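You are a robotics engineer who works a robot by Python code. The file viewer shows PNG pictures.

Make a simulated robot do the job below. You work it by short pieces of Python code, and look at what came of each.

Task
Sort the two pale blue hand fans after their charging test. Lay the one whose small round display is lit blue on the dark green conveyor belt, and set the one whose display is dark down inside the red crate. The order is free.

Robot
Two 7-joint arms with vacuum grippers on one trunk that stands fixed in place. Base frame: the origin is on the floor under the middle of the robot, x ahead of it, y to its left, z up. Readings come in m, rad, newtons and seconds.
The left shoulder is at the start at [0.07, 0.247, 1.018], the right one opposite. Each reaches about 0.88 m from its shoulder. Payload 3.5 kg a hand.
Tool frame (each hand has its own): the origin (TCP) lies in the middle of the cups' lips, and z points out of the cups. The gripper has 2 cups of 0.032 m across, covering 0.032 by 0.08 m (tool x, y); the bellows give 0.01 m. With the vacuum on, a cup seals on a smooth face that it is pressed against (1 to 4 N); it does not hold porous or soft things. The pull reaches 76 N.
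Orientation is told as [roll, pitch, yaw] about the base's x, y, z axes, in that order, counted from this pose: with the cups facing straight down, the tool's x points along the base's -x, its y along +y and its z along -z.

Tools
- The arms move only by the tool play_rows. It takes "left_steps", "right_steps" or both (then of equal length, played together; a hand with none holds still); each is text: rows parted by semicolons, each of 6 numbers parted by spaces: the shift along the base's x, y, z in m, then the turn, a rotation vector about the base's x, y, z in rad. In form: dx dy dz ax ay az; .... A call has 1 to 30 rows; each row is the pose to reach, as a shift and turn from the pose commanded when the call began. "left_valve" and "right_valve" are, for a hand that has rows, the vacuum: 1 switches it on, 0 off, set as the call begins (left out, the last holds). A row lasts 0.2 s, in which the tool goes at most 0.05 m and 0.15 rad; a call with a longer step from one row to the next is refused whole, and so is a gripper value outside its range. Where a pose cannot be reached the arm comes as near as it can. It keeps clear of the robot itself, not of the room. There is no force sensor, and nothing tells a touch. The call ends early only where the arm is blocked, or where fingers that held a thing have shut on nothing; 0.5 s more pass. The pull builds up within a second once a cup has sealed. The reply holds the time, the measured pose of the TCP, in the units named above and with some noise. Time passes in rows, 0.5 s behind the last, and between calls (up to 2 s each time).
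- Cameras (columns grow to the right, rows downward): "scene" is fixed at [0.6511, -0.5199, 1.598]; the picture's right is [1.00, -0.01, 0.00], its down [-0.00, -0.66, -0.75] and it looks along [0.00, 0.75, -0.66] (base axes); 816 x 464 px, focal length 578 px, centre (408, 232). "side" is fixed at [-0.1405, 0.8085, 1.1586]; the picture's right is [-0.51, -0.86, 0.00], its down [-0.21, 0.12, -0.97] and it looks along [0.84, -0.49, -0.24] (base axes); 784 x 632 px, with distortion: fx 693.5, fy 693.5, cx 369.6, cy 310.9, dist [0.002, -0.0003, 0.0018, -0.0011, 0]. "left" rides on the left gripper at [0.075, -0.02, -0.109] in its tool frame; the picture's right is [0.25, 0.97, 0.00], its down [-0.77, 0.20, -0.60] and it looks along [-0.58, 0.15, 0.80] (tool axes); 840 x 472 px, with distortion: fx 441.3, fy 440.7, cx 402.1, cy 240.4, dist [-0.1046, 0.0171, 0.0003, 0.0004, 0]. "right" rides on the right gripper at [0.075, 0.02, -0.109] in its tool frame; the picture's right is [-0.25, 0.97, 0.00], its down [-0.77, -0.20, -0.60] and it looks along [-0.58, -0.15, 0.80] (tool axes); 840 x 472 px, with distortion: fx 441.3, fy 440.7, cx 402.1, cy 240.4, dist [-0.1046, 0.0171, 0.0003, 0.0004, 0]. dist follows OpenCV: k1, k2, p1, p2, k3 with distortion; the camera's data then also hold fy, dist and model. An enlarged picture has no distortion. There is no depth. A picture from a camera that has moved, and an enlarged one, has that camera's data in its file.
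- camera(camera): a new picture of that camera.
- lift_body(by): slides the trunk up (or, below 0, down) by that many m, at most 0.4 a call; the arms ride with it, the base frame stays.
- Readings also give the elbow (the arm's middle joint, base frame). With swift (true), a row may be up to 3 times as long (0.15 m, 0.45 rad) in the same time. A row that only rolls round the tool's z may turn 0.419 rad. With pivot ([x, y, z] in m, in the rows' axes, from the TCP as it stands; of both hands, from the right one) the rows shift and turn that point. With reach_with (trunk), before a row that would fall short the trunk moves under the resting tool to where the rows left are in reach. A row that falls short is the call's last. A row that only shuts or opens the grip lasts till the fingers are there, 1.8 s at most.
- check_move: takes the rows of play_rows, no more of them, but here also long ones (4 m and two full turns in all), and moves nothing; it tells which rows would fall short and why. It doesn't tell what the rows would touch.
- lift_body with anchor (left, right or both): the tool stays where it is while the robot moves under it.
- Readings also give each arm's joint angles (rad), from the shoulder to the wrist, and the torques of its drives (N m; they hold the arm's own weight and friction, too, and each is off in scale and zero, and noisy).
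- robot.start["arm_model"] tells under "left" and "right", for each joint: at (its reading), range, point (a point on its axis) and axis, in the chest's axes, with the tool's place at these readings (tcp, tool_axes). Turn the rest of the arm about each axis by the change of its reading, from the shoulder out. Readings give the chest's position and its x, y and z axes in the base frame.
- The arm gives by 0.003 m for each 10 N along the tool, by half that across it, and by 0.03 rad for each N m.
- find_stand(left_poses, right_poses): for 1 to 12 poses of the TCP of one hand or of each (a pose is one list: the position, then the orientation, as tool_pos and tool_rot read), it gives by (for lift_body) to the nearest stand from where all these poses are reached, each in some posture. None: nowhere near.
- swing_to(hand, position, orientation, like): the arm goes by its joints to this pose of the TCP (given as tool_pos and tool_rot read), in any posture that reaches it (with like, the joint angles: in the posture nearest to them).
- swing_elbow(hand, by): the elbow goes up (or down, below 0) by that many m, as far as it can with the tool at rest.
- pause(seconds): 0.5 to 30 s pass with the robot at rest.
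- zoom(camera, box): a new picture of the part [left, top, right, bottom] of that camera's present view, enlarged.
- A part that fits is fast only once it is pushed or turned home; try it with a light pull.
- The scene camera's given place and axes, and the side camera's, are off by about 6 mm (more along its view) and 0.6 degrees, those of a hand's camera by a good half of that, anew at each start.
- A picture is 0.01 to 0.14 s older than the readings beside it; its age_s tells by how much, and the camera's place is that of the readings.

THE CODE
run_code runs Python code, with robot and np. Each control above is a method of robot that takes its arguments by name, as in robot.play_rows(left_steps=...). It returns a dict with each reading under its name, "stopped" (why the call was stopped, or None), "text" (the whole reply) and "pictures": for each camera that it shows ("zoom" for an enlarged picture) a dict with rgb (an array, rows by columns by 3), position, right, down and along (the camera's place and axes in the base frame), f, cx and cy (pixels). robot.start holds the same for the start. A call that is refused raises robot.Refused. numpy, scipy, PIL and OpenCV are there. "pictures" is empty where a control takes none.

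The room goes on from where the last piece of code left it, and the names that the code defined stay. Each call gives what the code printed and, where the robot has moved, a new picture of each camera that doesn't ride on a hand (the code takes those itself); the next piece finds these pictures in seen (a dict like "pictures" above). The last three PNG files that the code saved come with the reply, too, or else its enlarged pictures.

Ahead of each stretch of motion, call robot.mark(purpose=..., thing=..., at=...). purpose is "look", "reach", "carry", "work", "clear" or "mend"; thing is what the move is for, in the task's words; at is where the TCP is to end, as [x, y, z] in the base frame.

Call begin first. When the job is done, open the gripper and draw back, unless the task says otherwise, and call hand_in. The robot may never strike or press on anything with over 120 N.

Request:
begin()

```text
The code runs in /workdir/runs/start0.
time_s: 0.0
left_tool_pos: [0.3842, 0.506, 1.1504]
left_tool_rot: [0.001, 0.001, -0.001]
left_joint angles: [2.95, 0.03, -0.934, 1.587, -0.726, -1.365, -0.213]
left_joint torques: [9.09, -7.85, -1.08, -7.59, 0.01, 0.03, -0.07]
left_elbow: [0.1565, 0.2834, 1.365]
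right_tool_pos: [0.4595, -0.0053, 1.1554]
right_tool_rot: [0.0, 0.0, -0.001]
right_joint angles: [2.909, -0.129, 0.595, 1.429, 0.201, -1.445, 0.408]
right_joint torques: [12.66, 7.27, 3.12, -8.83, -0.04, -0.07, 0.01]
right_elbow: [0.1772, -0.1824, 1.3556]
trunk travel left (down, up): [-0.514, 0.326]
chest position: [-0.0007, 0.0007, 1.0183]
chest axes: [[1.0, 0.0004, -0.0001], [-0.0004, 1.0, -0.0002], [0.0001, 0.0002, 1.0]]
at 0 s; pictures: scene, side
```

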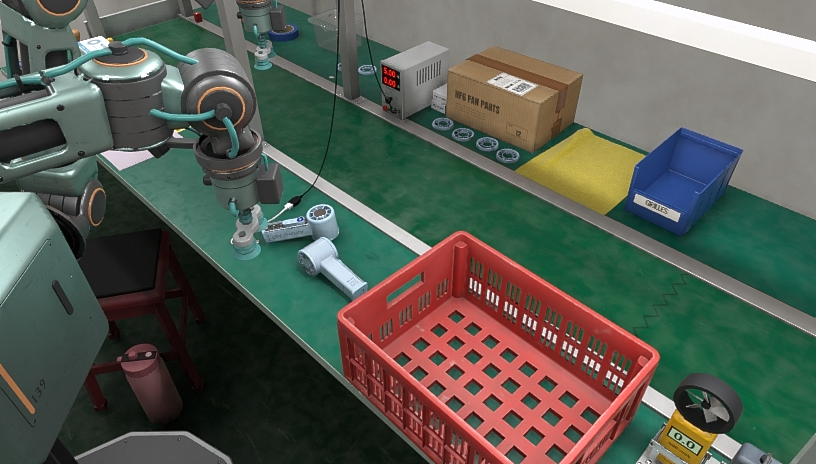

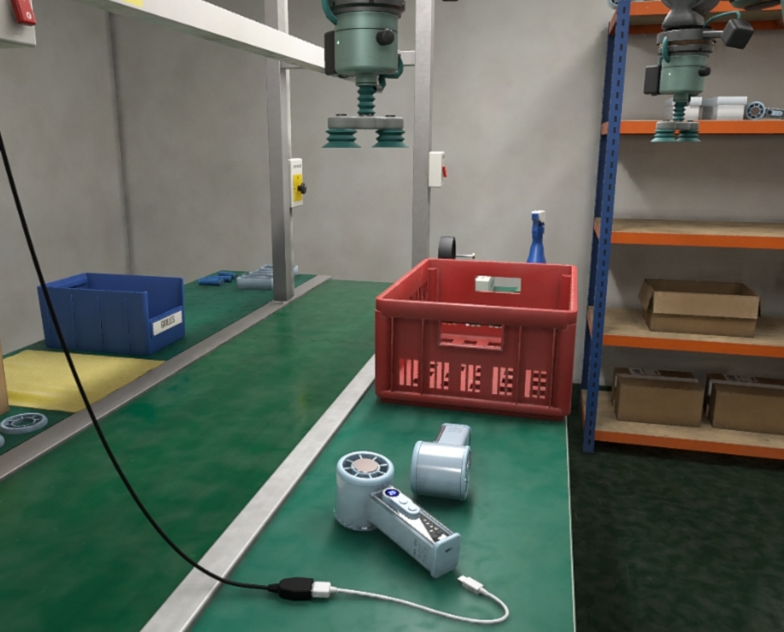

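```python
print(robot.start.keys())
print(robot.start['arm_model'])
for k,v in robot.start['pictures'].items():
    print(k,{a:b for a,b in v.items() if a!='rgb'})
z1=robot.zoom(camera='scene',box=[245,180,385,310])
z2=robot.zoom(camera='side',box=[310,410,520,610])
for z in (z1,z2):
    print(z['text']); print({a:b for a,b in z['pictures']['zoom'].items() if a!='rgb'}, z['pictures']['zoom']['rgb'].shape)
```

```text
dict_keys(['stopped', 'text', 'time_s', 'left_tool_pos', 'left_tool_rot', 'left_joint angles', 'left_joint torques', 'left_elbow', 'right_tool_pos', 'right_tool_rot', 'right_joint angles', 'right_joint torques', 'right_elbow', 'trunk travel left (down, up)', 'chest position', 'chest axes', 'pictures', 'arm_model'])
{'left': {'at': [2.94961, 0.03054, -0.93427, 1.58633, -0.72553, -1.36537, -0.21241], 'range': [[-1.15192, 2.96706], [-0.40143, 2.56563], [-2.56563, 2.56563], [0.03491, 2.51327], [-1.46608, 1.46608], [-2.00713, 2.00713], [-3.00197, 3.00197]], 'point': [[0.0699, 0.174, 0.0001], [0.0699, 0.2466, 0.0001], [0.0903, 0.2498, 0.1053], [0.156, 0.2824, 0.3464], [0.3096, 0.4894, 0.3378], [0.3839, 0.5055, 0.3219], [0.3839, 0.5055, 0.2669]], 'axis': [[0.0, -1.0, -0.0002], [-0.9816, 0.0, 0.1907], [-0.1906, -0.0303, -0.9812], [-0.7929, 0.5941, 0.1357], [0.1995, 0.0428, 0.979], [0.2111, -0.9775, -0.0003], [0.0001, -0.0003, 1.0]], 'slides': [False, False, False, False, False, False, False], 'tcp': [0.3839, 0.5055, 0.1319], 'tool_axes': [[-1.0, -0.0002, 0.0001], [-0.0002, 1.0, 0.0003], [-0.0001, 0.0003, -1.0]]}, 'right': {'at': [2.90911, -0.13003, 0.59551, 1.42855, 0.20001, -1.44601, 0.40876], 'range': [[-1.15192, 2.96706], [-0.40143, 2.56563], [-2.56563, 2.56563], [0.03491, 2.51327], [-1.46608, 1.46608], [-2.00713, 2.00713], [-3.00197, 3.00197]], 'point': [[0.0699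, -0.1744, 0.0001], [0.0699, -0.2469, 0.0], [0.0944, -0.233, 0.1035], [0.176, -0.1833, 0.3366], [0.3877, -0.0361, 0.3363], [0.4585, -0.0054, 0.3266], [0.4585, -0.0054, 0.2716]], 'axis': [[0.0, -1.0, -0.0002], [0.9731, 0.0, -0.2302], [0.2283, 0.1295, 0.965], [-0.5706, 0.8208, 0.0248], [-0.1142, -0.0494, -0.9922], [0.3977, -0.9175, -0.0001], [0.0001, 0.0002, -1.0]], 'slides': [False, False, False, False, False, False, False], 'tcp': [0.4585, -0.0054, 0.1366], 'tool_axes': [[-1.0, -0.0003, -0.0001], [-0.0003, 1.0, 0.0002], [0.0001, 0.0002, -1.0]]}}
scene {'position': array([ 0.6511, -0.5199,  1.598 ]), 'right': array([ 1.    , -0.0061,  0.    ]), 'down': array([-0.004 , -0.6578, -0.7532]), 'along': array([ 0.0046,  0.7532, -0.6578]), 'f': 578.2, 'cx': 408.0, 'cy': 232.0, 'age_s': 0.074}
right {'position': array([0.3833, 0.0142, 1.2636]), 'right': array([2.517e-01, 9.678e-01, 5.000e-04]), 'down': array([ 0.771 , -0.2008,  0.6044]), 'along': array([ 0.585 , -0.1517, -0.7967]), 'f': 441.3, 'cx': 402.1, 'cy': 240.4, 'fy': 440.7, 'dist': array([-0.1046,  0.0171,  0.0003,  0.0004,  0.    ]), 'model': 'radial', 'age_s': 0.045}
left {'position': array([0.3092, 0.4863, 1.2584]), 'right': array([-2.530e-01,  9.674e-01, -1.000e-04]), 'down': array([0.7716, 0.2019, 0.6032]), 'along': array([ 0.5836,  0.1525, -0.7976]), 'f': 441.3, 'cx': 402.1, 'cy': 240.4, 'fy': 440.7, 'dist': array([-0.1046,  0.0171,  0.0003,  0.0004,  0.    ]), 'model': 'radial', 'age_s': 0.047}
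side {'position': array([-0.1405,  0.8085,  1.1586]), 'right': array([-0.5059, -0.8626,  0.    ]), 'down': array([-0.2098,  0.123 , -0.97  ]), 'along': array([ 0.8367, -0.4907, -0.2432]), 'f': 693.5, 'cx': 369.6, 'cy': 310.9, 'fy': 693.5, 'dist': array([ 0.002 , -0.0003,  0.0018, -0.0011,  0.    ]), 'model': 'radial', 'age_s': 0.093}
3.57 times; it has an f, cx and cy of its own
{'position': array([ 0.6511, -0.5199,  1.598 ]), 'right': array([ 1.    , -0.0061,  0.    ]), 'down': array([-0.004 , -0.6578, -0.7532]), 'along': array([ 0.0046,  0.7532, -0.6578]), 'f': 2063.8, 'cx': 739.9, 'cy': 185.6, 'age_s': 0.074} (464, 816, 3)
3.19 times; it has an f, cx and cy of its own
{'position': array([-0.1405,  0.8085,  1.1586]), 'right': array([-0.5059, -0.8626,  0.    ]), 'down': array([-0.2098,  0.123 , -0.97  ]), 'along': array([ 0.8367, -0.4907, -0.2432]), 'f': 2213.3, 'cx': 246.9, 'cy': -316.0, 'age_s': 0.093} (636, 784, 3)
at 0 s; pictures: 002_zoom.png, 003_zoom.png
```

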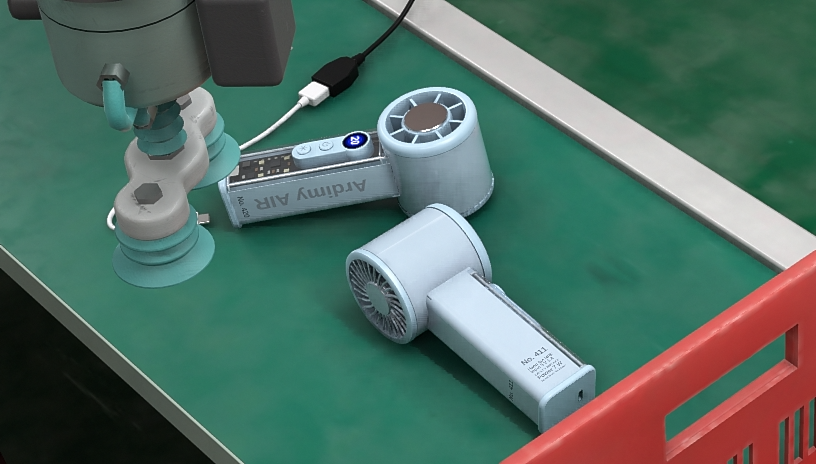

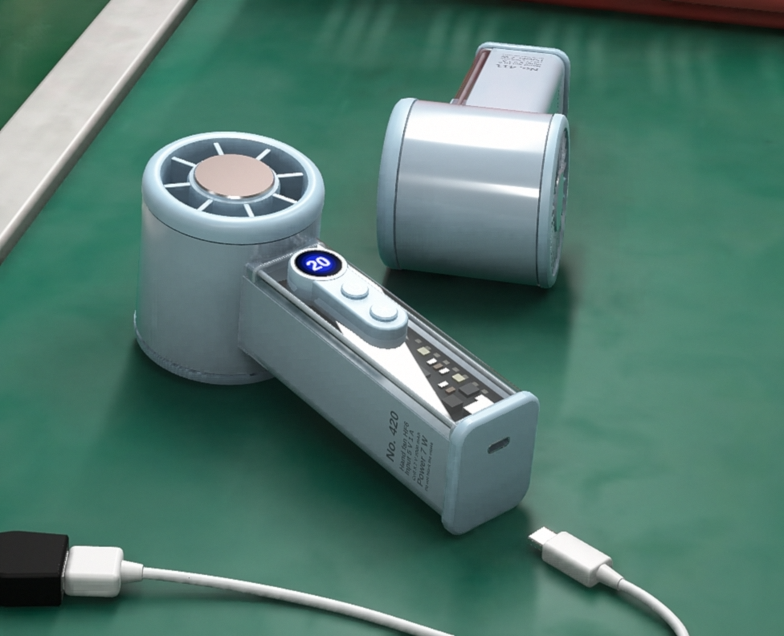

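```python
from PIL import Image
import cv2
L0=robot.camera(camera='left')['pictures']['left']
R0=robot.camera(camera='right')['pictures']['right']
Image.fromarray(L0['rgb']).save('L0.png'); Image.fromarray(R0['rgb']).save('R0.png')
S0=robot.start['pictures']['scene']; D0=robot.start['pictures']['side']
Z1=z1['pictures']['zoom'];Z2=z2['pictures']['zoom']
```

```text
at 0 s; pictures: L0.png, R0.png
```

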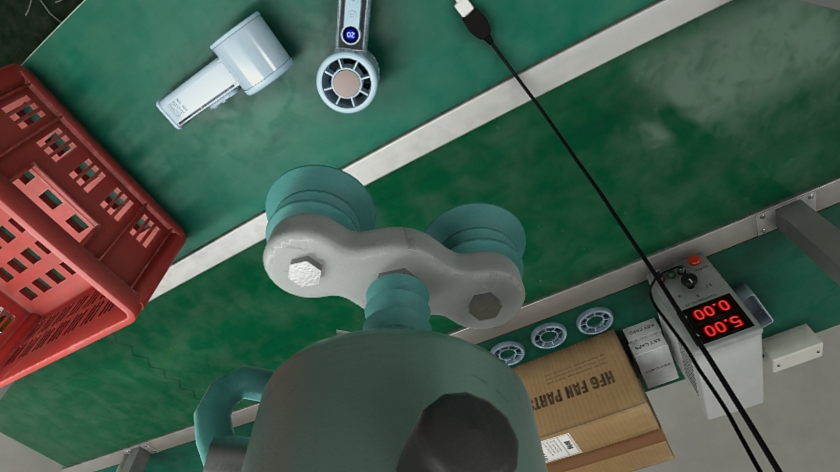

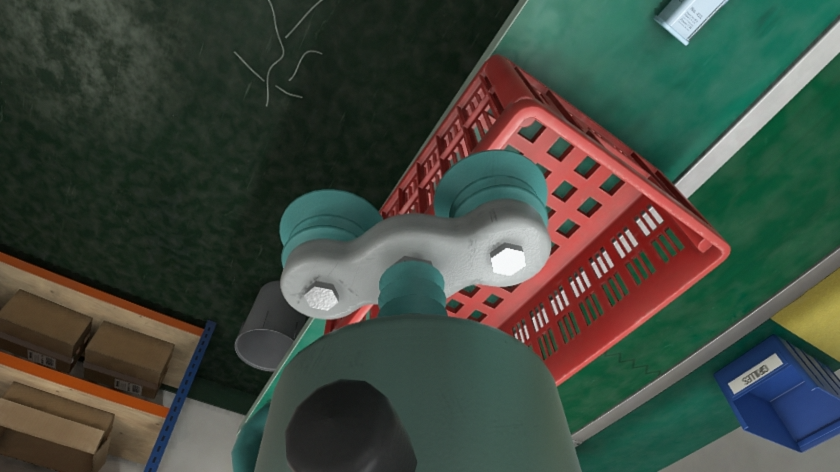

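```python
def ray(P,u,v):
    f=P['f'];fy=P.get('fy',f)
    if 'dist' in P:
        K=np.array([[f,0,P['cx']],[0,fy,P['cy']],[0,0,1]])
        x,y=cv2.undistortPoints(np.array([[[u,v]]],float),K,np.array(P['dist'],float))[0,0]
    else: x,y=(u-P['cx'])/f,(v-P['cy'])/fy
    d=np.array(P['right'])*x+np.array(P['down'])*y+np.array(P['along'])
    return np.array(P['position']),d/np.linalg.norm(d)
def tri(*obs):
    A=np.zeros((3,3));b=np.zeros(3);rs=[ray(*o) for o in obs]
    for o,d in rs:
        M=np.eye(3)-np.outer(d,d);A+=M;b+=M@o
    p=np.linalg.solve(A,b)
    return p,[round(float(np.linalg.norm(np.cross(p-o,d))),4) for o,d in rs]
def onz(P,u,v,z):
    o,d=ray(P,u,v);return o+d*(z-o[2])/d[2]
def proj(P,p):
    q=np.array(p)-P['position'];x,y,z=q@P['right'],q@P['down'],q@P['along']
    x/=z;y/=z
    if 'dist' in P:
        k1,k2,p1,p2,k3=P['dist'];r=x*x+y*y;s=1+k1*r+k2*r*r
        x,y=x*s+2*p1*x*y+p2*(r+2*x*x),y*s+p1*(r+2*y*y)+2*p2*x*y
    return np.array([x*P['f']+P['cx'],y*P.get('fy',P['f'])+P['cy']])
np.set_printoptions(precision=4,suppress=True)
ZL1=robot.zoom(camera='left',box=[140,0,320,140])['pictures']['zoom']
ZL2=robot.zoom(camera='left',box=[280,0,420,120])['pictures']['zoom']
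ZR1=robot.zoom(camera='right',box=[630,0,770,80])['pictures']['zoom']
for P in (ZL1,ZL2,ZR1): print({a:b for a,b in P.items() if a!='rgb'})
```

```text
{'position': array([0.3092, 0.4863, 1.2584]), 'right': array([-0.253 ,  0.9674, -0.0001]), 'down': array([0.7716, 0.2019, 0.6032]), 'along': array([ 0.5836,  0.1525, -0.7976]), 'f': 1329.7, 'cx': 969.5, 'cy': 780.3, 'age_s': 0.047}
{'position': array([0.3092, 0.4863, 1.2584]), 'right': array([-0.253 ,  0.9674, -0.0001]), 'down': array([0.7716, 0.2019, 0.6032]), 'along': array([ 0.5836,  0.1525, -0.7976]), 'f': 1618.9, 'cx': 619.6, 'cy': 920.4, 'age_s': 0.047}
{'position': array([0.3833, 0.0142, 1.2636]), 'right': array([0.2517, 0.9678, 0.0005]), 'down': array([ 0.771 , -0.2008,  0.6044]), 'along': array([ 0.585 , -0.1517, -0.7967]), 'f': 2080.8, 'cx': -1106.8, 'cy': 1265.4, 'age_s': 0.045}
at 0 s; pictures: 006_zoom.png, 007_zoom.png, 008_zoom.png
```

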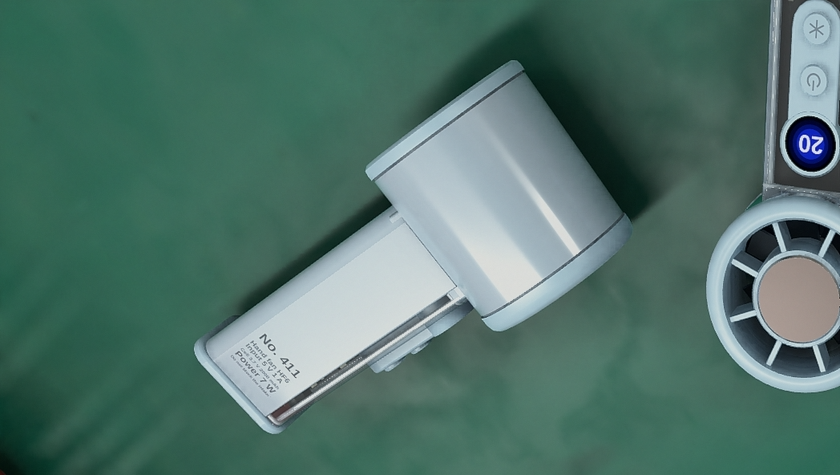

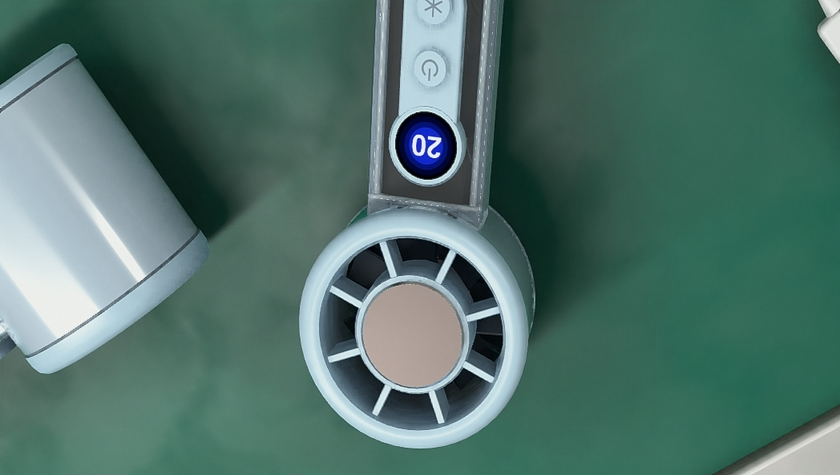

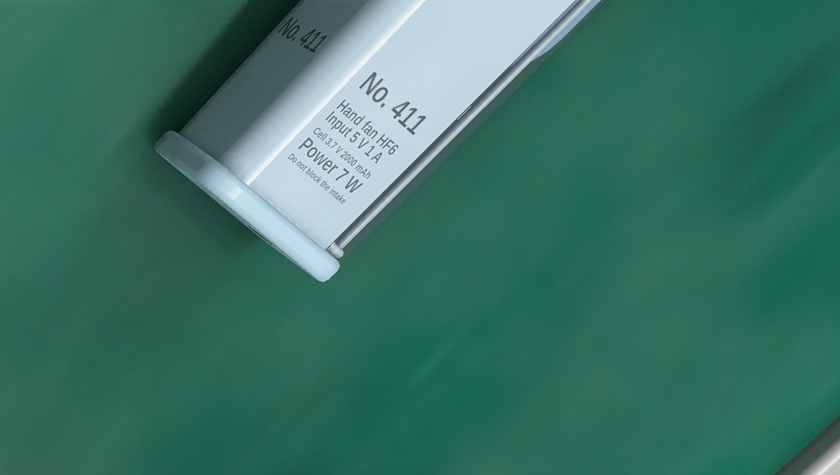

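```python
print('disc',tri((Z1,426,117),(Z2,234,175),(ZL2,412,335)))
print('disp',tri((Z1,355,141),(Z2,319,263),(ZL2,427,145)))
print('b1',tri((Z1,326,146),(Z2,355,288),(ZL2,431,68)))
print('b2',tri((Z1,304,150),(Z2,385,310),(ZL2,434,8)))
print('No411',tri((Z1,534,356),(ZL1,280,355),(ZR1,392,103)))
Z3=robot.zoom(camera='scene',box=[255,195,345,250])['pictures']['zoom']
Z4=robot.zoom(camera='scene',box=[290,230,375,305])['pictures']['zoom']
Z5=robot.zoom(camera='side',box=[325,440,475,590])['pictures']['zoom']
```

```text
disc (array([0.4636, 0.4611, 0.8038]), [0.0048, 0.0057, 0.0062])
disp (array([0.4185, 0.4552, 0.7899]), [0.0051, 0.0058, 0.0068])
b1 (array([0.4007, 0.4526, 0.7884]), [0.0054, 0.006, 0.0071])
b2 (array([0.3871, 0.4505, 0.7869]), [0.0054, 0.006, 0.0071])
No411 (array([0.5352, 0.2889, 0.7742]), [0.0086, 0.0048, 0.0112])
at 0 s; pictures: 009_zoom.png, 010_zoom.png, 011_zoom.png
```

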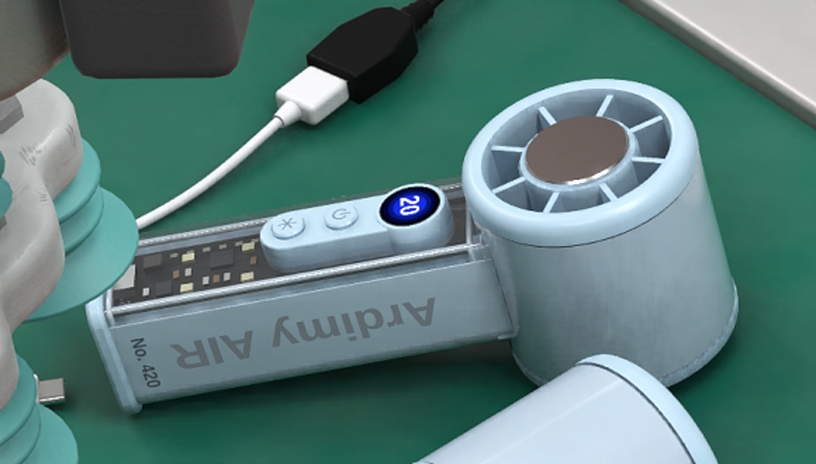

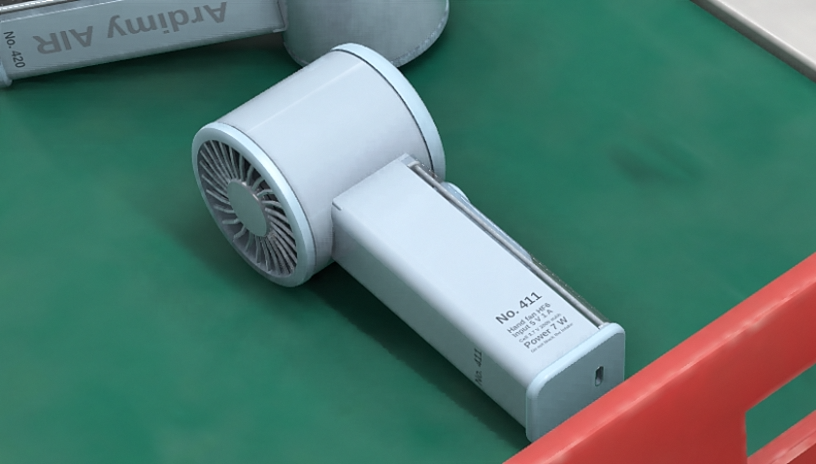

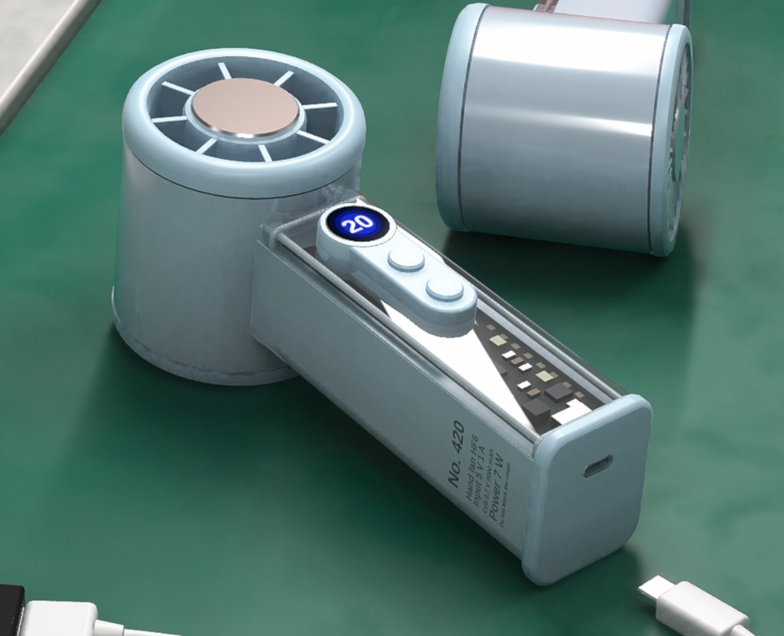

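```python
def zm(c,box): return robot.zoom(camera=c,box=box)['pictures']['zoom']
G1=zm('side',[300,70,430,175])
G2=zm('side',[612,70,742,175])
G3=zm('scene',[180,190,316,267])
tl=np.array([0.3842,0.506,1.1504]);tr=np.array([0.4595,-0.0053,1.1554])
for P,t in ((G1,tl),(G2,tr),(G3,tr)):
    print([proj(P,t+np.array([0,s*0.024,0])) for s in (1,-1)])
```

```text
[array([236.7963, 468.4191]), array([531.6046, 466.0349])]
[array([308.7533, 424.329 ]), array([451.95  , 423.9363])]
[array([396.4773, 152.5086]), array([344.781 , 313.0285])]
at 0 s; pictures: 012_zoom.png, 013_zoom.png, 014_zoom.png
```

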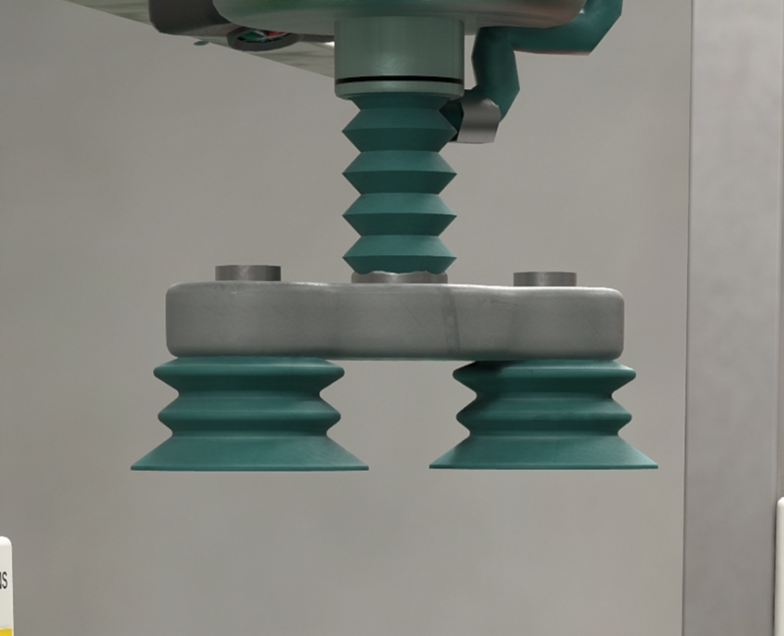

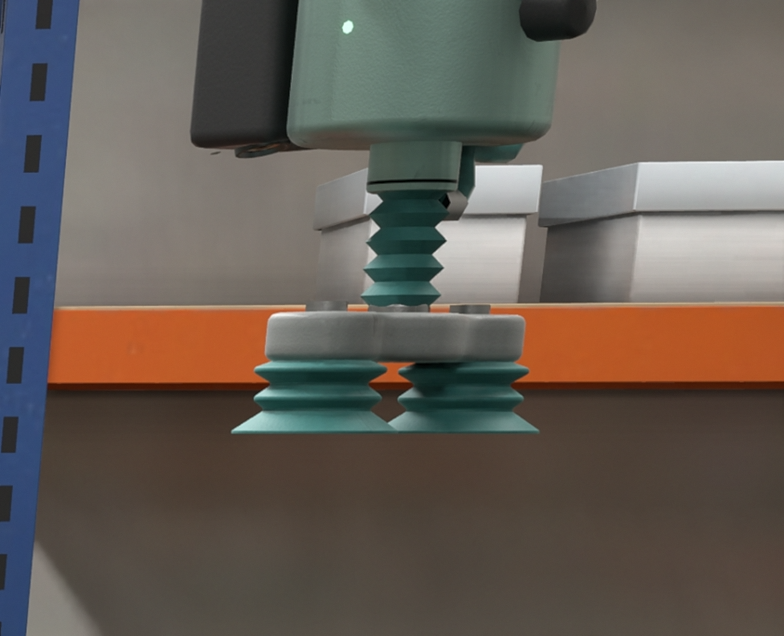

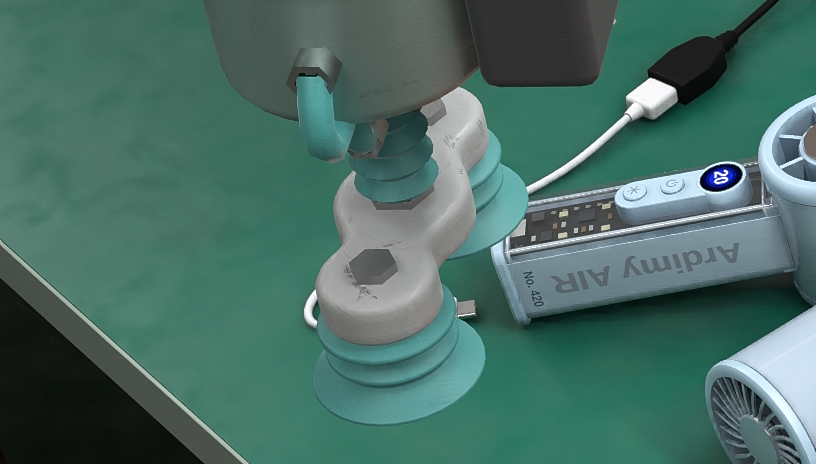

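```python
G4=zm('scene',[195,10,331,87])
print([proj(G4,tl+np.array([0,s*0.024,0])) for s in (1,-1)])
G5=zm('scene',[370,60,570,175])
G6=zm('left',[480,250,780,420])
```

```text
[array([403.2904, 205.0674]), array([374.0796, 270.6906])]
at 0 s; pictures: 015_zoom.png, 016_zoom.png, 017_zoom.png
```

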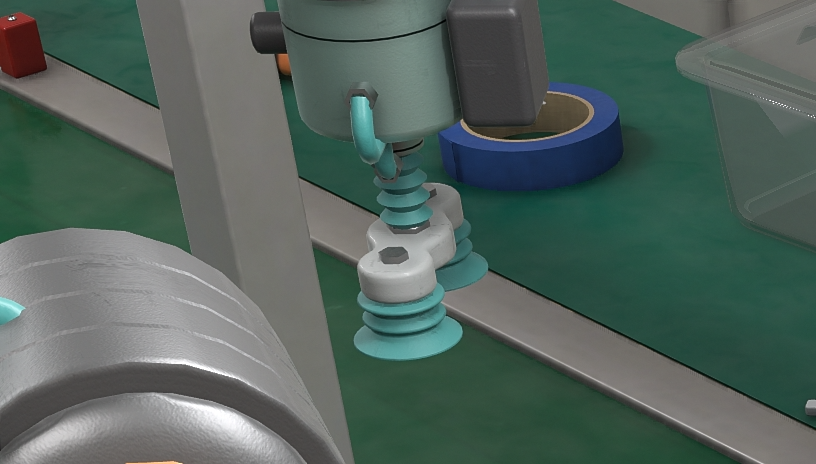

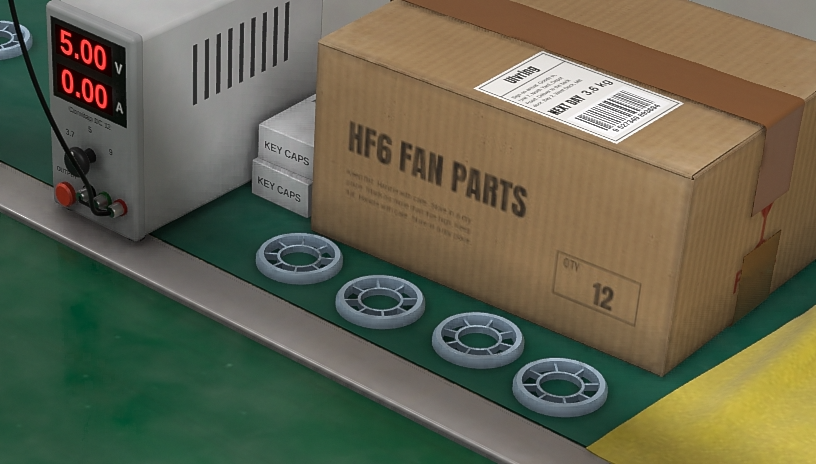

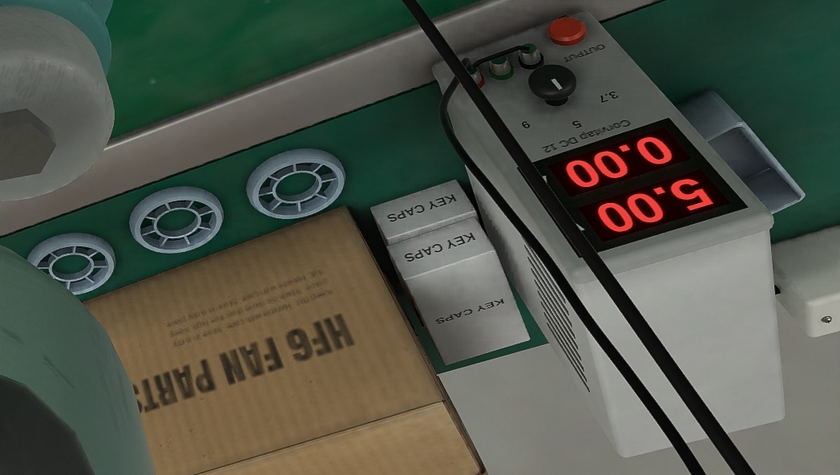

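```python
G7=zm('scene',[600,165,736,242])
G8=zm('side',[100,270,230,375])
G9=zm('right',[690,335,830,414])
```

```text
at 0 s; pictures: 018_zoom.png, 019_zoom.png, 020_zoom.png
```

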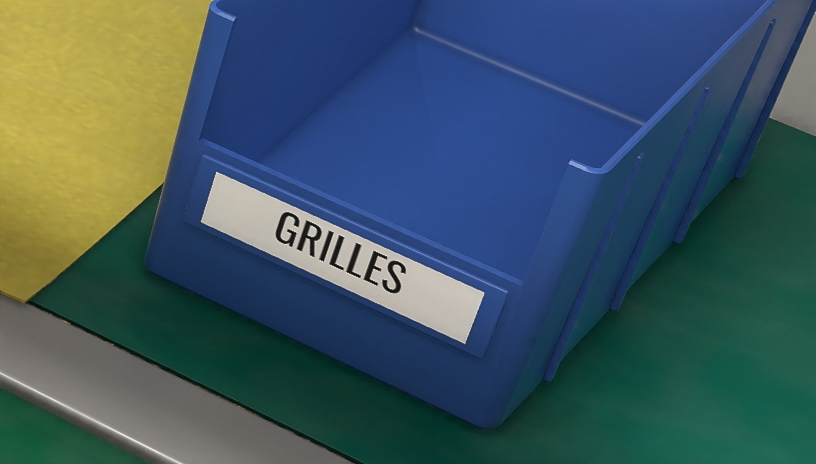

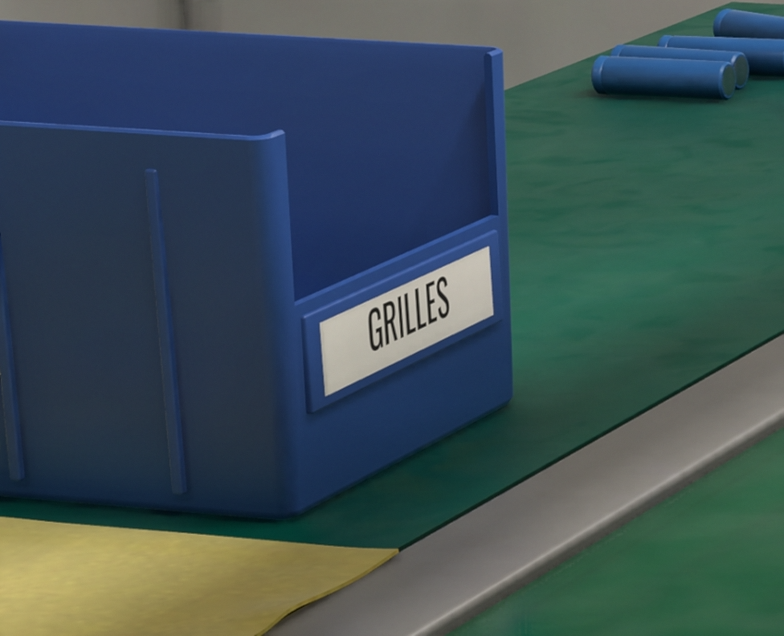

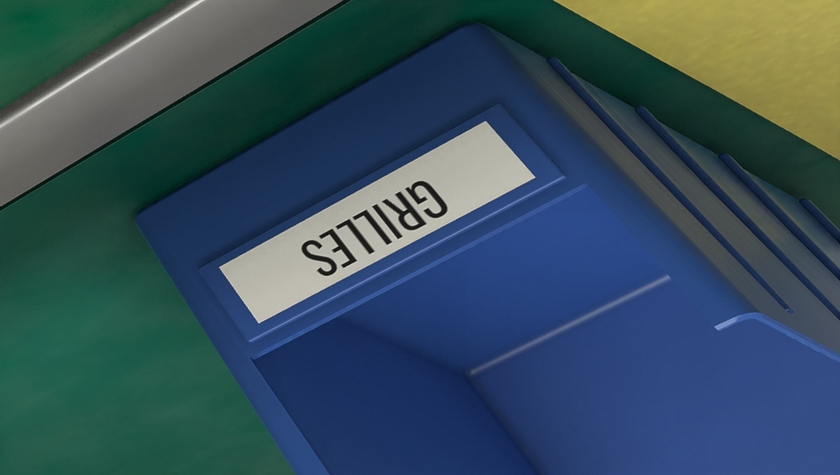

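```python
G10=zm('left',[250,150,540,340])
G11=zm('right',[265,140,565,330])
G12=zm('side',[0,380,130,485])
```

```text
at 0 s; pictures: 021_zoom.png, 022_zoom.png, 023_zoom.png
```

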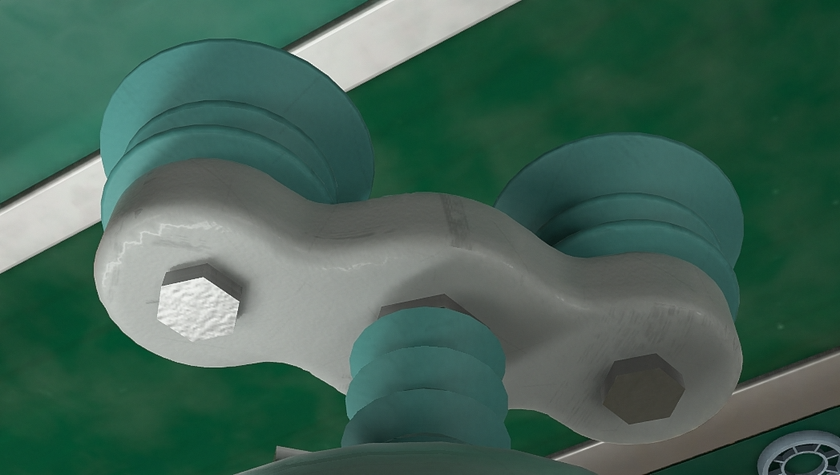

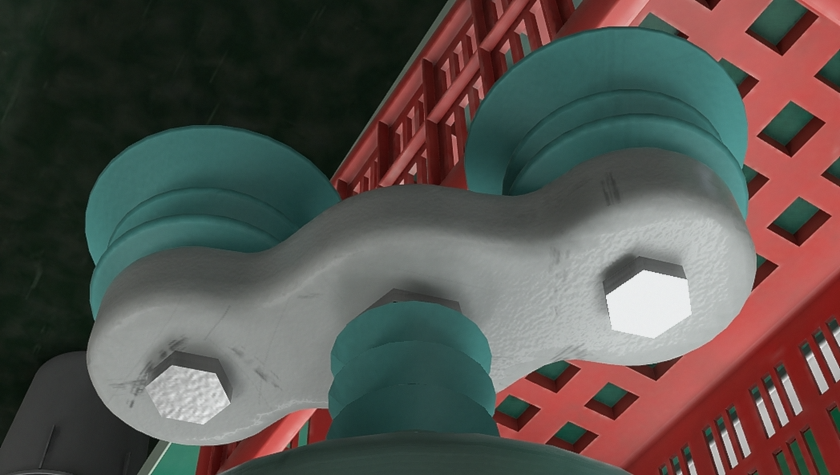

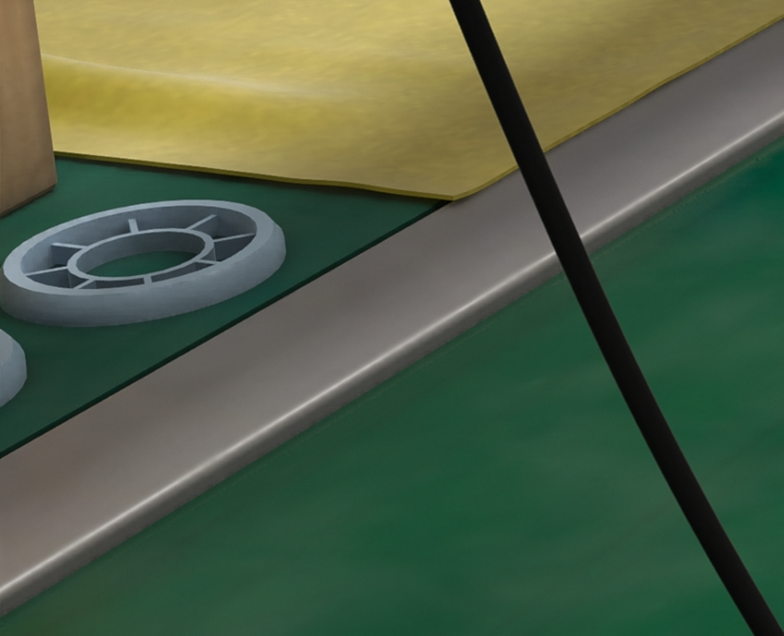

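```python
from scipy.optimize import least_squares
from scipy.spatial.transform import Rotation as Rot
def camname(P):
    for k,v in robot.start['pictures'].items():
        if np.linalg.norm(P['position']-v['position'])<0.003: return k
names=['scene','side','left','right']
def corr(P,c):
    # c: 6 vec in camera axes (shift, rot)
    M=np.array([P['right'],P['down'],P['along']]).T
    U,_,Vt=np.linalg.svd(M);M=U@Vt
    Q=dict(P);Q['position']=P['position']+M@c[:3]
    M2=M@Rot.from_rotvec(c[3:]).as_matrix()
    Q['right'],Q['down'],Q['along']=M2.T
    return Q
pts={
'disc':[(Z1,426,117),(Z3,577,148),(Z2,234,175),(Z5,245,106),(ZL2,412,335)],
'disp':[(Z1,355,141),(Z3,410,205),(Z2,319,263),(Z5,358,223),(ZL2,427,145)],
'b1':[(Z3,341,215),(Z5,406,257),(ZL2,430,69)],
'b2':[(Z3,288,224),(Z5,444,287),(ZL2,433,8)],
'n411':[(Z4,519,308),(ZL1,280,355),(ZR1,392,103)],
'g1':[(G5,299,254),(G6,296,185)],
'g2':[(G5,380,298),(G6,176,221)],
'g3':[(G5,478,336),(G6,71,265)],
'g4':[(G5,560,383),(G12,141,254)],
'dot5':[(G5,77,60),(G6,674,210)],
'boxc':[(G5,319,42),(G6,443,402)],
'lTL':[(G7,217,172),(G8,320,323),(G9,536,178)],
'lBL':[(G7,201,222),(G8,325,397),(G9,486,121)],
'lTR':[(G7,485,293),(G8,490,246),(G9,259,323)],
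'lBR':[(G7,465,344),(G8,493,315),(G9,219,267)],
}
Y=np.array([0,0.024,0])
known=[(G1,250,470,tl+Y),(G1,543.5,468,tl-Y),(G2,314,433,tr+Y),(G2,459,433,tr-Y)]
rims=[(G3,tr-Y,[(314,378),(486,352),(385,425),(340,416),(450,406),(475,383)]),
(G3,tr+Y,[(528,195),(515,230),(480,251),(450,259),(518,173)]),
(G4,tl-Y,[(354,340),(463,331),(405,360),(440,354),(370,355)]),
(G4,tl+Y,[(489,266),(470,285),(445,291)]),
(G10,tl-Y,[(100,145),(130,74),(170,48),(225,39),(285,51),(340,90),(368,135),(374,175)]),
(G10,tl+Y,[(497,202),(530,165),(580,140),(630,133),(690,149),(730,183),(744,225)]),
(G11,tr-Y,[(85,220),(100,176),(150,137),(210,125),(270,140),(320,172),(338,197)]),
(G11,tr+Y,[(465,160),(480,108),(520,65),(570,38),(630,27),(690,43),(730,76),(748,125)])]
keys=list(pts)
def res(x):
    C={n:x[6*i:6*i+6] for i,n in enumerate(names)}
    r=[]
    for n in names:
        s=1 if n in('scene','side') else .55
        r+=list(C[n]/(s*np.array([.004,.004,.007,.007,.007,.007])))
    for j,k in enumerate(keys):
        p=x[24+3*j:27+3*j]
        for P,u,v in pts[k]:
            r+=list((proj(corr(P,C[camname(P)]),p)-[u,v])/1.5)
    for P,u,v,p in known: r+=list((proj(corr(P,C[camname(P)]),p)-[u,v])/4)
    for P,c,l in rims:
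        Q=corr(P,C[camname(P)])
        for u,v in l: r.append((np.linalg.norm(onz(Q,u,v,c[2]+0.0003)-c)-0.016)/0.001)
    return np.array(r)
x0=np.concatenate([np.zeros(24)]+[tri(*pts[k])[0] for k in keys])
sol=least_squares(res,x0,x_scale=0.01,loss='soft_l1')
C={n:sol.x[6*i:6*i+6] for i,n in enumerate(names)}
print(C); print(np.round(sol.fun,1))
for j,k in enumerate(keys): print(k,sol.x[24+3*j:27+3*j])
def cc(P,n=None): return corr(P,C[n or camname(P)])
```

```text
{'scene': array([-0.0035, -0.0029, -0.0117,  0.01  , -0.0052,  0.0077]), 'side': array([-0.0021,  0.0014,  0.0008,  0.0033,  0.0007, -0.0001]), 'left': array([ 0.0011,  0.0004, -0.0023,  0.0026, -0.0012, -0.0021]), 'right': array([-0.0019,  0.0038,  0.003 , -0.0017, -0.0012,  0.0047])}
[ -0.9  -0.7  -1.7   1.4  -0.7   1.1  -0.5   0.3   0.1   0.5   0.1  -0.
   0.5   0.2  -0.6   0.7  -0.3  -0.5  -0.9   1.7   0.8  -0.5  -0.3   1.2
  -0.1  -0.4  -0.1   0.3   0.    0.1   0.1  -0.1   0.1   0.3   0.1  -0.5
  -0.2  -0.2  -0.2   0.1  -0.    0.3  -0.6   0.1   0.3  -0.1   0.   -0.
   0.   -0.3   0.8   0.3   0.   -0.5   0.5  -0.9   0.    0.2  -0.1   0.1
   0.1  -0.   -0.3   0.8   0.2   0.7  -0.2   0.5   0.2   0.5  -0.3   0.6
   0.2   0.7  -0.2   0.9  -0.2  -0.2   0.4 -13.5  -0.2  -0.9   0.2  -0.7
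  -0.2  -0.4   0.   -0.3  -0.1  -0.1  -0.2  -0.2   0.1  -0.    0.   -0.1
   0.   -0.1  -0.2   0.   -0.1   0.1  -0.1   0.4   0.1  -0.    0.2   0.3
   0.2   0.2  -0.1   0.4   0.1   0.4   0.4  -0.3  -0.1  -0.3   0.4   0.3
   0.1   0.    0.   -0.1   0.    0.3  -0.   -0.    0.7   0.7   0.2   0.3
   0.9  -0.2   0.3   0.1  -0.3   0.8   0.4   0.4   0.2   0.2  -0.1   0.
   0.3   0.1   0.   -0.    0.1  -0.1   0.2   0.6   0.4   0.1  -0.    0.2
  -0.1   0.2   0.2   0.3   0.1  -0.3  -0.2   0.1   0.1   0.3   0.6]
disc [0.4542 0.4666 0.8168]
disp [0.4098 0.4608 0.8033]
b1 [0.3921 0.4583 0.8021]
b2 [0.3785 0.4566 0.8006]
n411 [0.531  0.288  0.7868]
g1 [0.7503 0.9354 0.7656]
g2 [0.8033 0.8754 0.7652]
g3 [0.8655 0.8255 0.7647]
g4 [0.9129 0.7673 0.7639]
dot5 [0.5964 0.9972 0.9014]
boxc [0.7626 0.9789 0.9069]
lTL [1.164  0.52   0.8189]
lBL [1.164  0.5202 0.7948]
lTR [1.2379 0.4458 0.8187]
lBR [1.238  0.4462 0.7945]
at 0 s; pictures: none, as the robot has not moved
```

```python
del pts['dot5']; keys=list(pts)
x0=np.concatenate([np.zeros(24)]+[tri(*pts[k])[0] for k in keys])
sol=least_squares(res,x0,x_scale=0.01)
C={n:sol.x[6*i:6*i+6] for i,n in enumerate(names)}
print(C)
PT={k:sol.x[24+3*j:27+3*j] for j,k in enumerate(keys)}
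print(PT)
H1=zm('left',[310,45,390,120])
H2=zm('left',[145,45,265,135])
H3=zm('side',[365,475,475,585])
```

```text
{'scene': array([-0.0034, -0.0033, -0.0122,  0.0097, -0.0052,  0.0072]), 'side': array([-0.0018,  0.0015,  0.    ,  0.0032,  0.0001, -0.0001]), 'left': array([ 0.001 ,  0.0004, -0.0026,  0.0026, -0.0008, -0.0013]), 'right': array([-0.0019,  0.0037,  0.003 , -0.0023, -0.0011,  0.0041])}
{'disc': array([0.4542, 0.4668, 0.8164]), 'disp': array([0.4097, 0.4609, 0.8029]), 'b1': array([0.3921, 0.4585, 0.8018]), 'b2': array([0.3785, 0.4567, 0.8002]), 'n411': array([0.5311, 0.288 , 0.7865]), 'g1': array([0.7504, 0.9357, 0.7657]), 'g2': array([0.8034, 0.8757, 0.7652]), 'g3': array([0.8656, 0.8257, 0.7647]), 'g4': array([0.9131, 0.7681, 0.7636]), 'boxc': array([0.7626, 0.979 , 0.9072]), 'lTL': array([1.1645, 0.5207, 0.8186]), 'lBL': array([1.1645, 0.5209, 0.7945]), 'lTR': array([1.2384, 0.4465, 0.8184]), 'lBR': array([1.2386, 0.4468, 0.7943])}
at 0 s; pictures: 024_zoom.png, 025_zoom.png, 026_zoom.png
```

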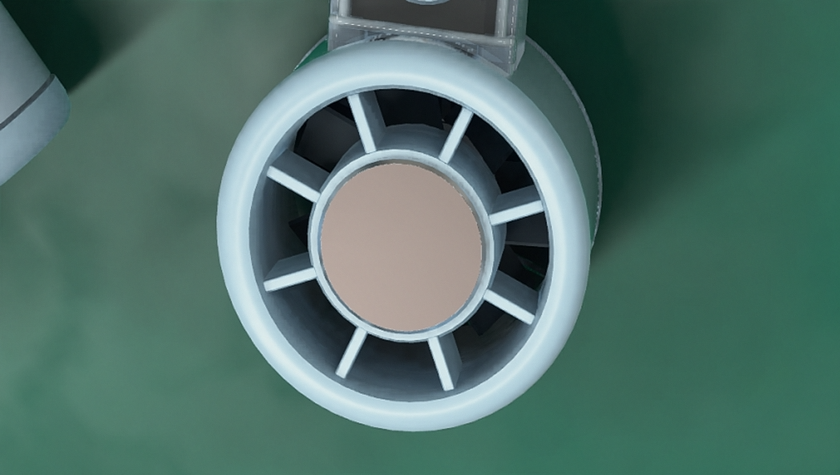

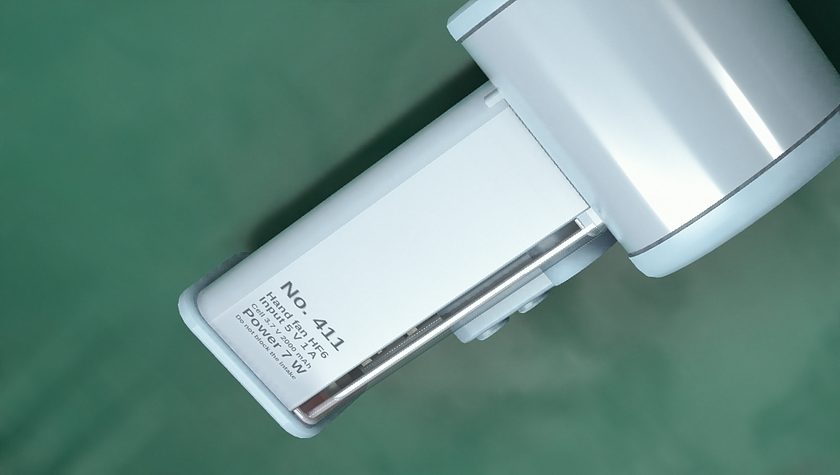

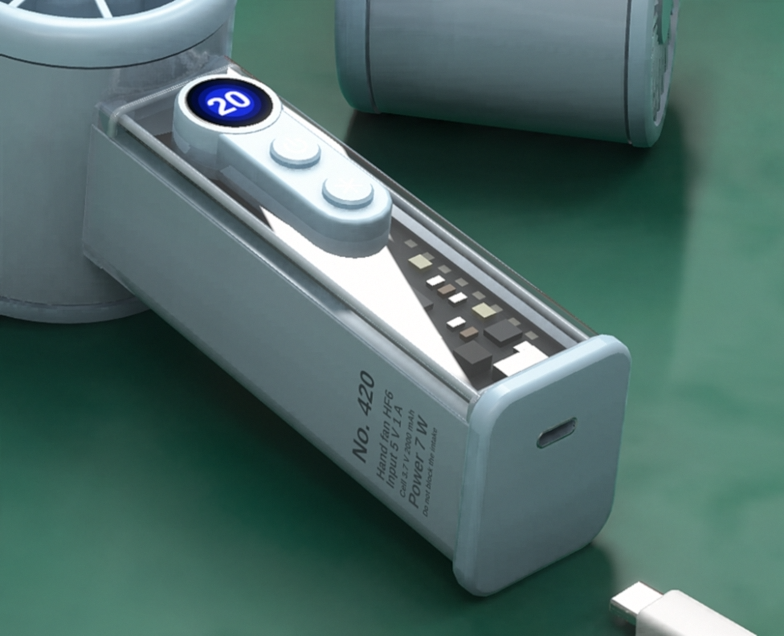

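```python
def T(*obs): return tri(*[(cc(P),u,v) for P,u,v in obs])
print('usb tip',T((G3,477,308),(H3,625,590)))
print('usbA corner',T((G3,627,97),(Z2,122,552)))
# spoke ends on 420
sp=[((H1,354,96),(Z3,476+15,193)),]
Q=cc(H1)
for a,b,n in [((320,246),(482,246),'disc w'),((401,162),(401,331),'disc h'),((308,246),(495,246),'hub'),((249,240),(551,240),'inner'),((217,236),(590,236),'outer')]:
    p,q=onz(Q,*a,0.8164),onz(Q,*b,0.8164);print(n,np.linalg.norm(p-q),(p+q)/2)
Q=cc(H2)
for u,v,z in [(512,108,.798),(588,207,.798),(292,410,.784),(212,322,.784),(490,84,.795),(606,228,.795)]:
    print(onz(Q,u,v,z))
print('411 corner head front',T((H2,588,207),(Z4,402,159)))
print('411 corner base front',T((H2,292,410),(Z4,597,329),(ZR1,326,248)))
print('411 P',T((H2,246,311),(ZR1,304,146),(Z4,527,348)))
print('411 W',T((H2,299,367),(ZR1,353,185),(Z4,562,328)))
def ortho(P,z,x0=0.1,x1=1.3,y0=-0.5,y1=1.1,s=700):
    xs=np.arange(x0,x1,1/s);ys=np.arange(y1,y0,-1/s)
    X,Yg=np.meshgrid(xs,ys);q=np.stack([X,Yg,np.full_like(X,z)],-1)
    uv=proj(P,q)
    dep=(q-P['position'])@P['along']
    uv[:,dep<0]=-1
    im=cv2.remap(P['rgb'],uv[0].astype('f4'),uv[1].astype('f4'),cv2.INTER_LINEAR).copy()
    st=0.1 if s<1500 else 0.02
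    for gx in np.arange(np.ceil(x0/st)*st,x1,st):
        c=int(round((gx-x0)*s));cv2.line(im,(c,0),(c,im.shape[0]),(255,255,0),1);cv2.putText(im,'%.2f'%gx,(c+2,12),0,0.4,(255,255,255))
    for gy in np.arange(np.ceil(y0/st)*st,y1,st):
        c=int(round((y1-gy)*s));cv2.line(im,(0,c),(im.shape[1],c),(255,255,0),1);cv2.putText(im,'%.2f'%gy,(2,c-2),0,0.4,(255,255,255))
    return im
Image.fromarray(ortho(cc(S0),0.755)).save('o1.png')
Image.fromarray(ortho(cc(D0),0.755)).save('o2.png')
Image.fromarray(ortho(cc(L0),0.755)).save('o3.png')
```

```text
usb tip (array([0.3148, 0.4439, 0.755 ]), [0.0001, 0.0001])
usbA corner (array([0.3548, 0.5602, 0.7644]), [0.0012, 0.0012])
disc w 0.026826670679212735 [0.454  0.4667 0.8164]
disc h 0.02761731914531796 [0.4543 0.4668 0.8164]
hub 0.030966570773887397 [0.4539 0.4668 0.8164]
inner 0.04994314559532241 [0.453  0.4664 0.8164]
outer 0.06162934403482697 [0.4523 0.4668 0.8164]
[0.4687 0.3357 0.798 ]
[0.4856 0.3518 0.798 ]
[0.5572 0.2811 0.784 ]
[0.5398 0.2643 0.784 ]
[0.4659 0.3302 0.795 ]
[0.4904 0.3549 0.795 ]
411 corner head front (array([0.4877, 0.3509, 0.7942]), [0.0006, 0.0006])
411 corner base front (array([0.557 , 0.2808, 0.784 ]), [0.0003, 0.0005, 0.0005])
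411 P (array([0.5349, 0.2724, 0.7848]), [0.0002, 0.0005, 0.0004])
411 W (array([0.5456, 0.2832, 0.7837]), [0.0003, 0.001, 0.0011])
at 0 s; pictures: o1.png, o2.png, o3.png
```

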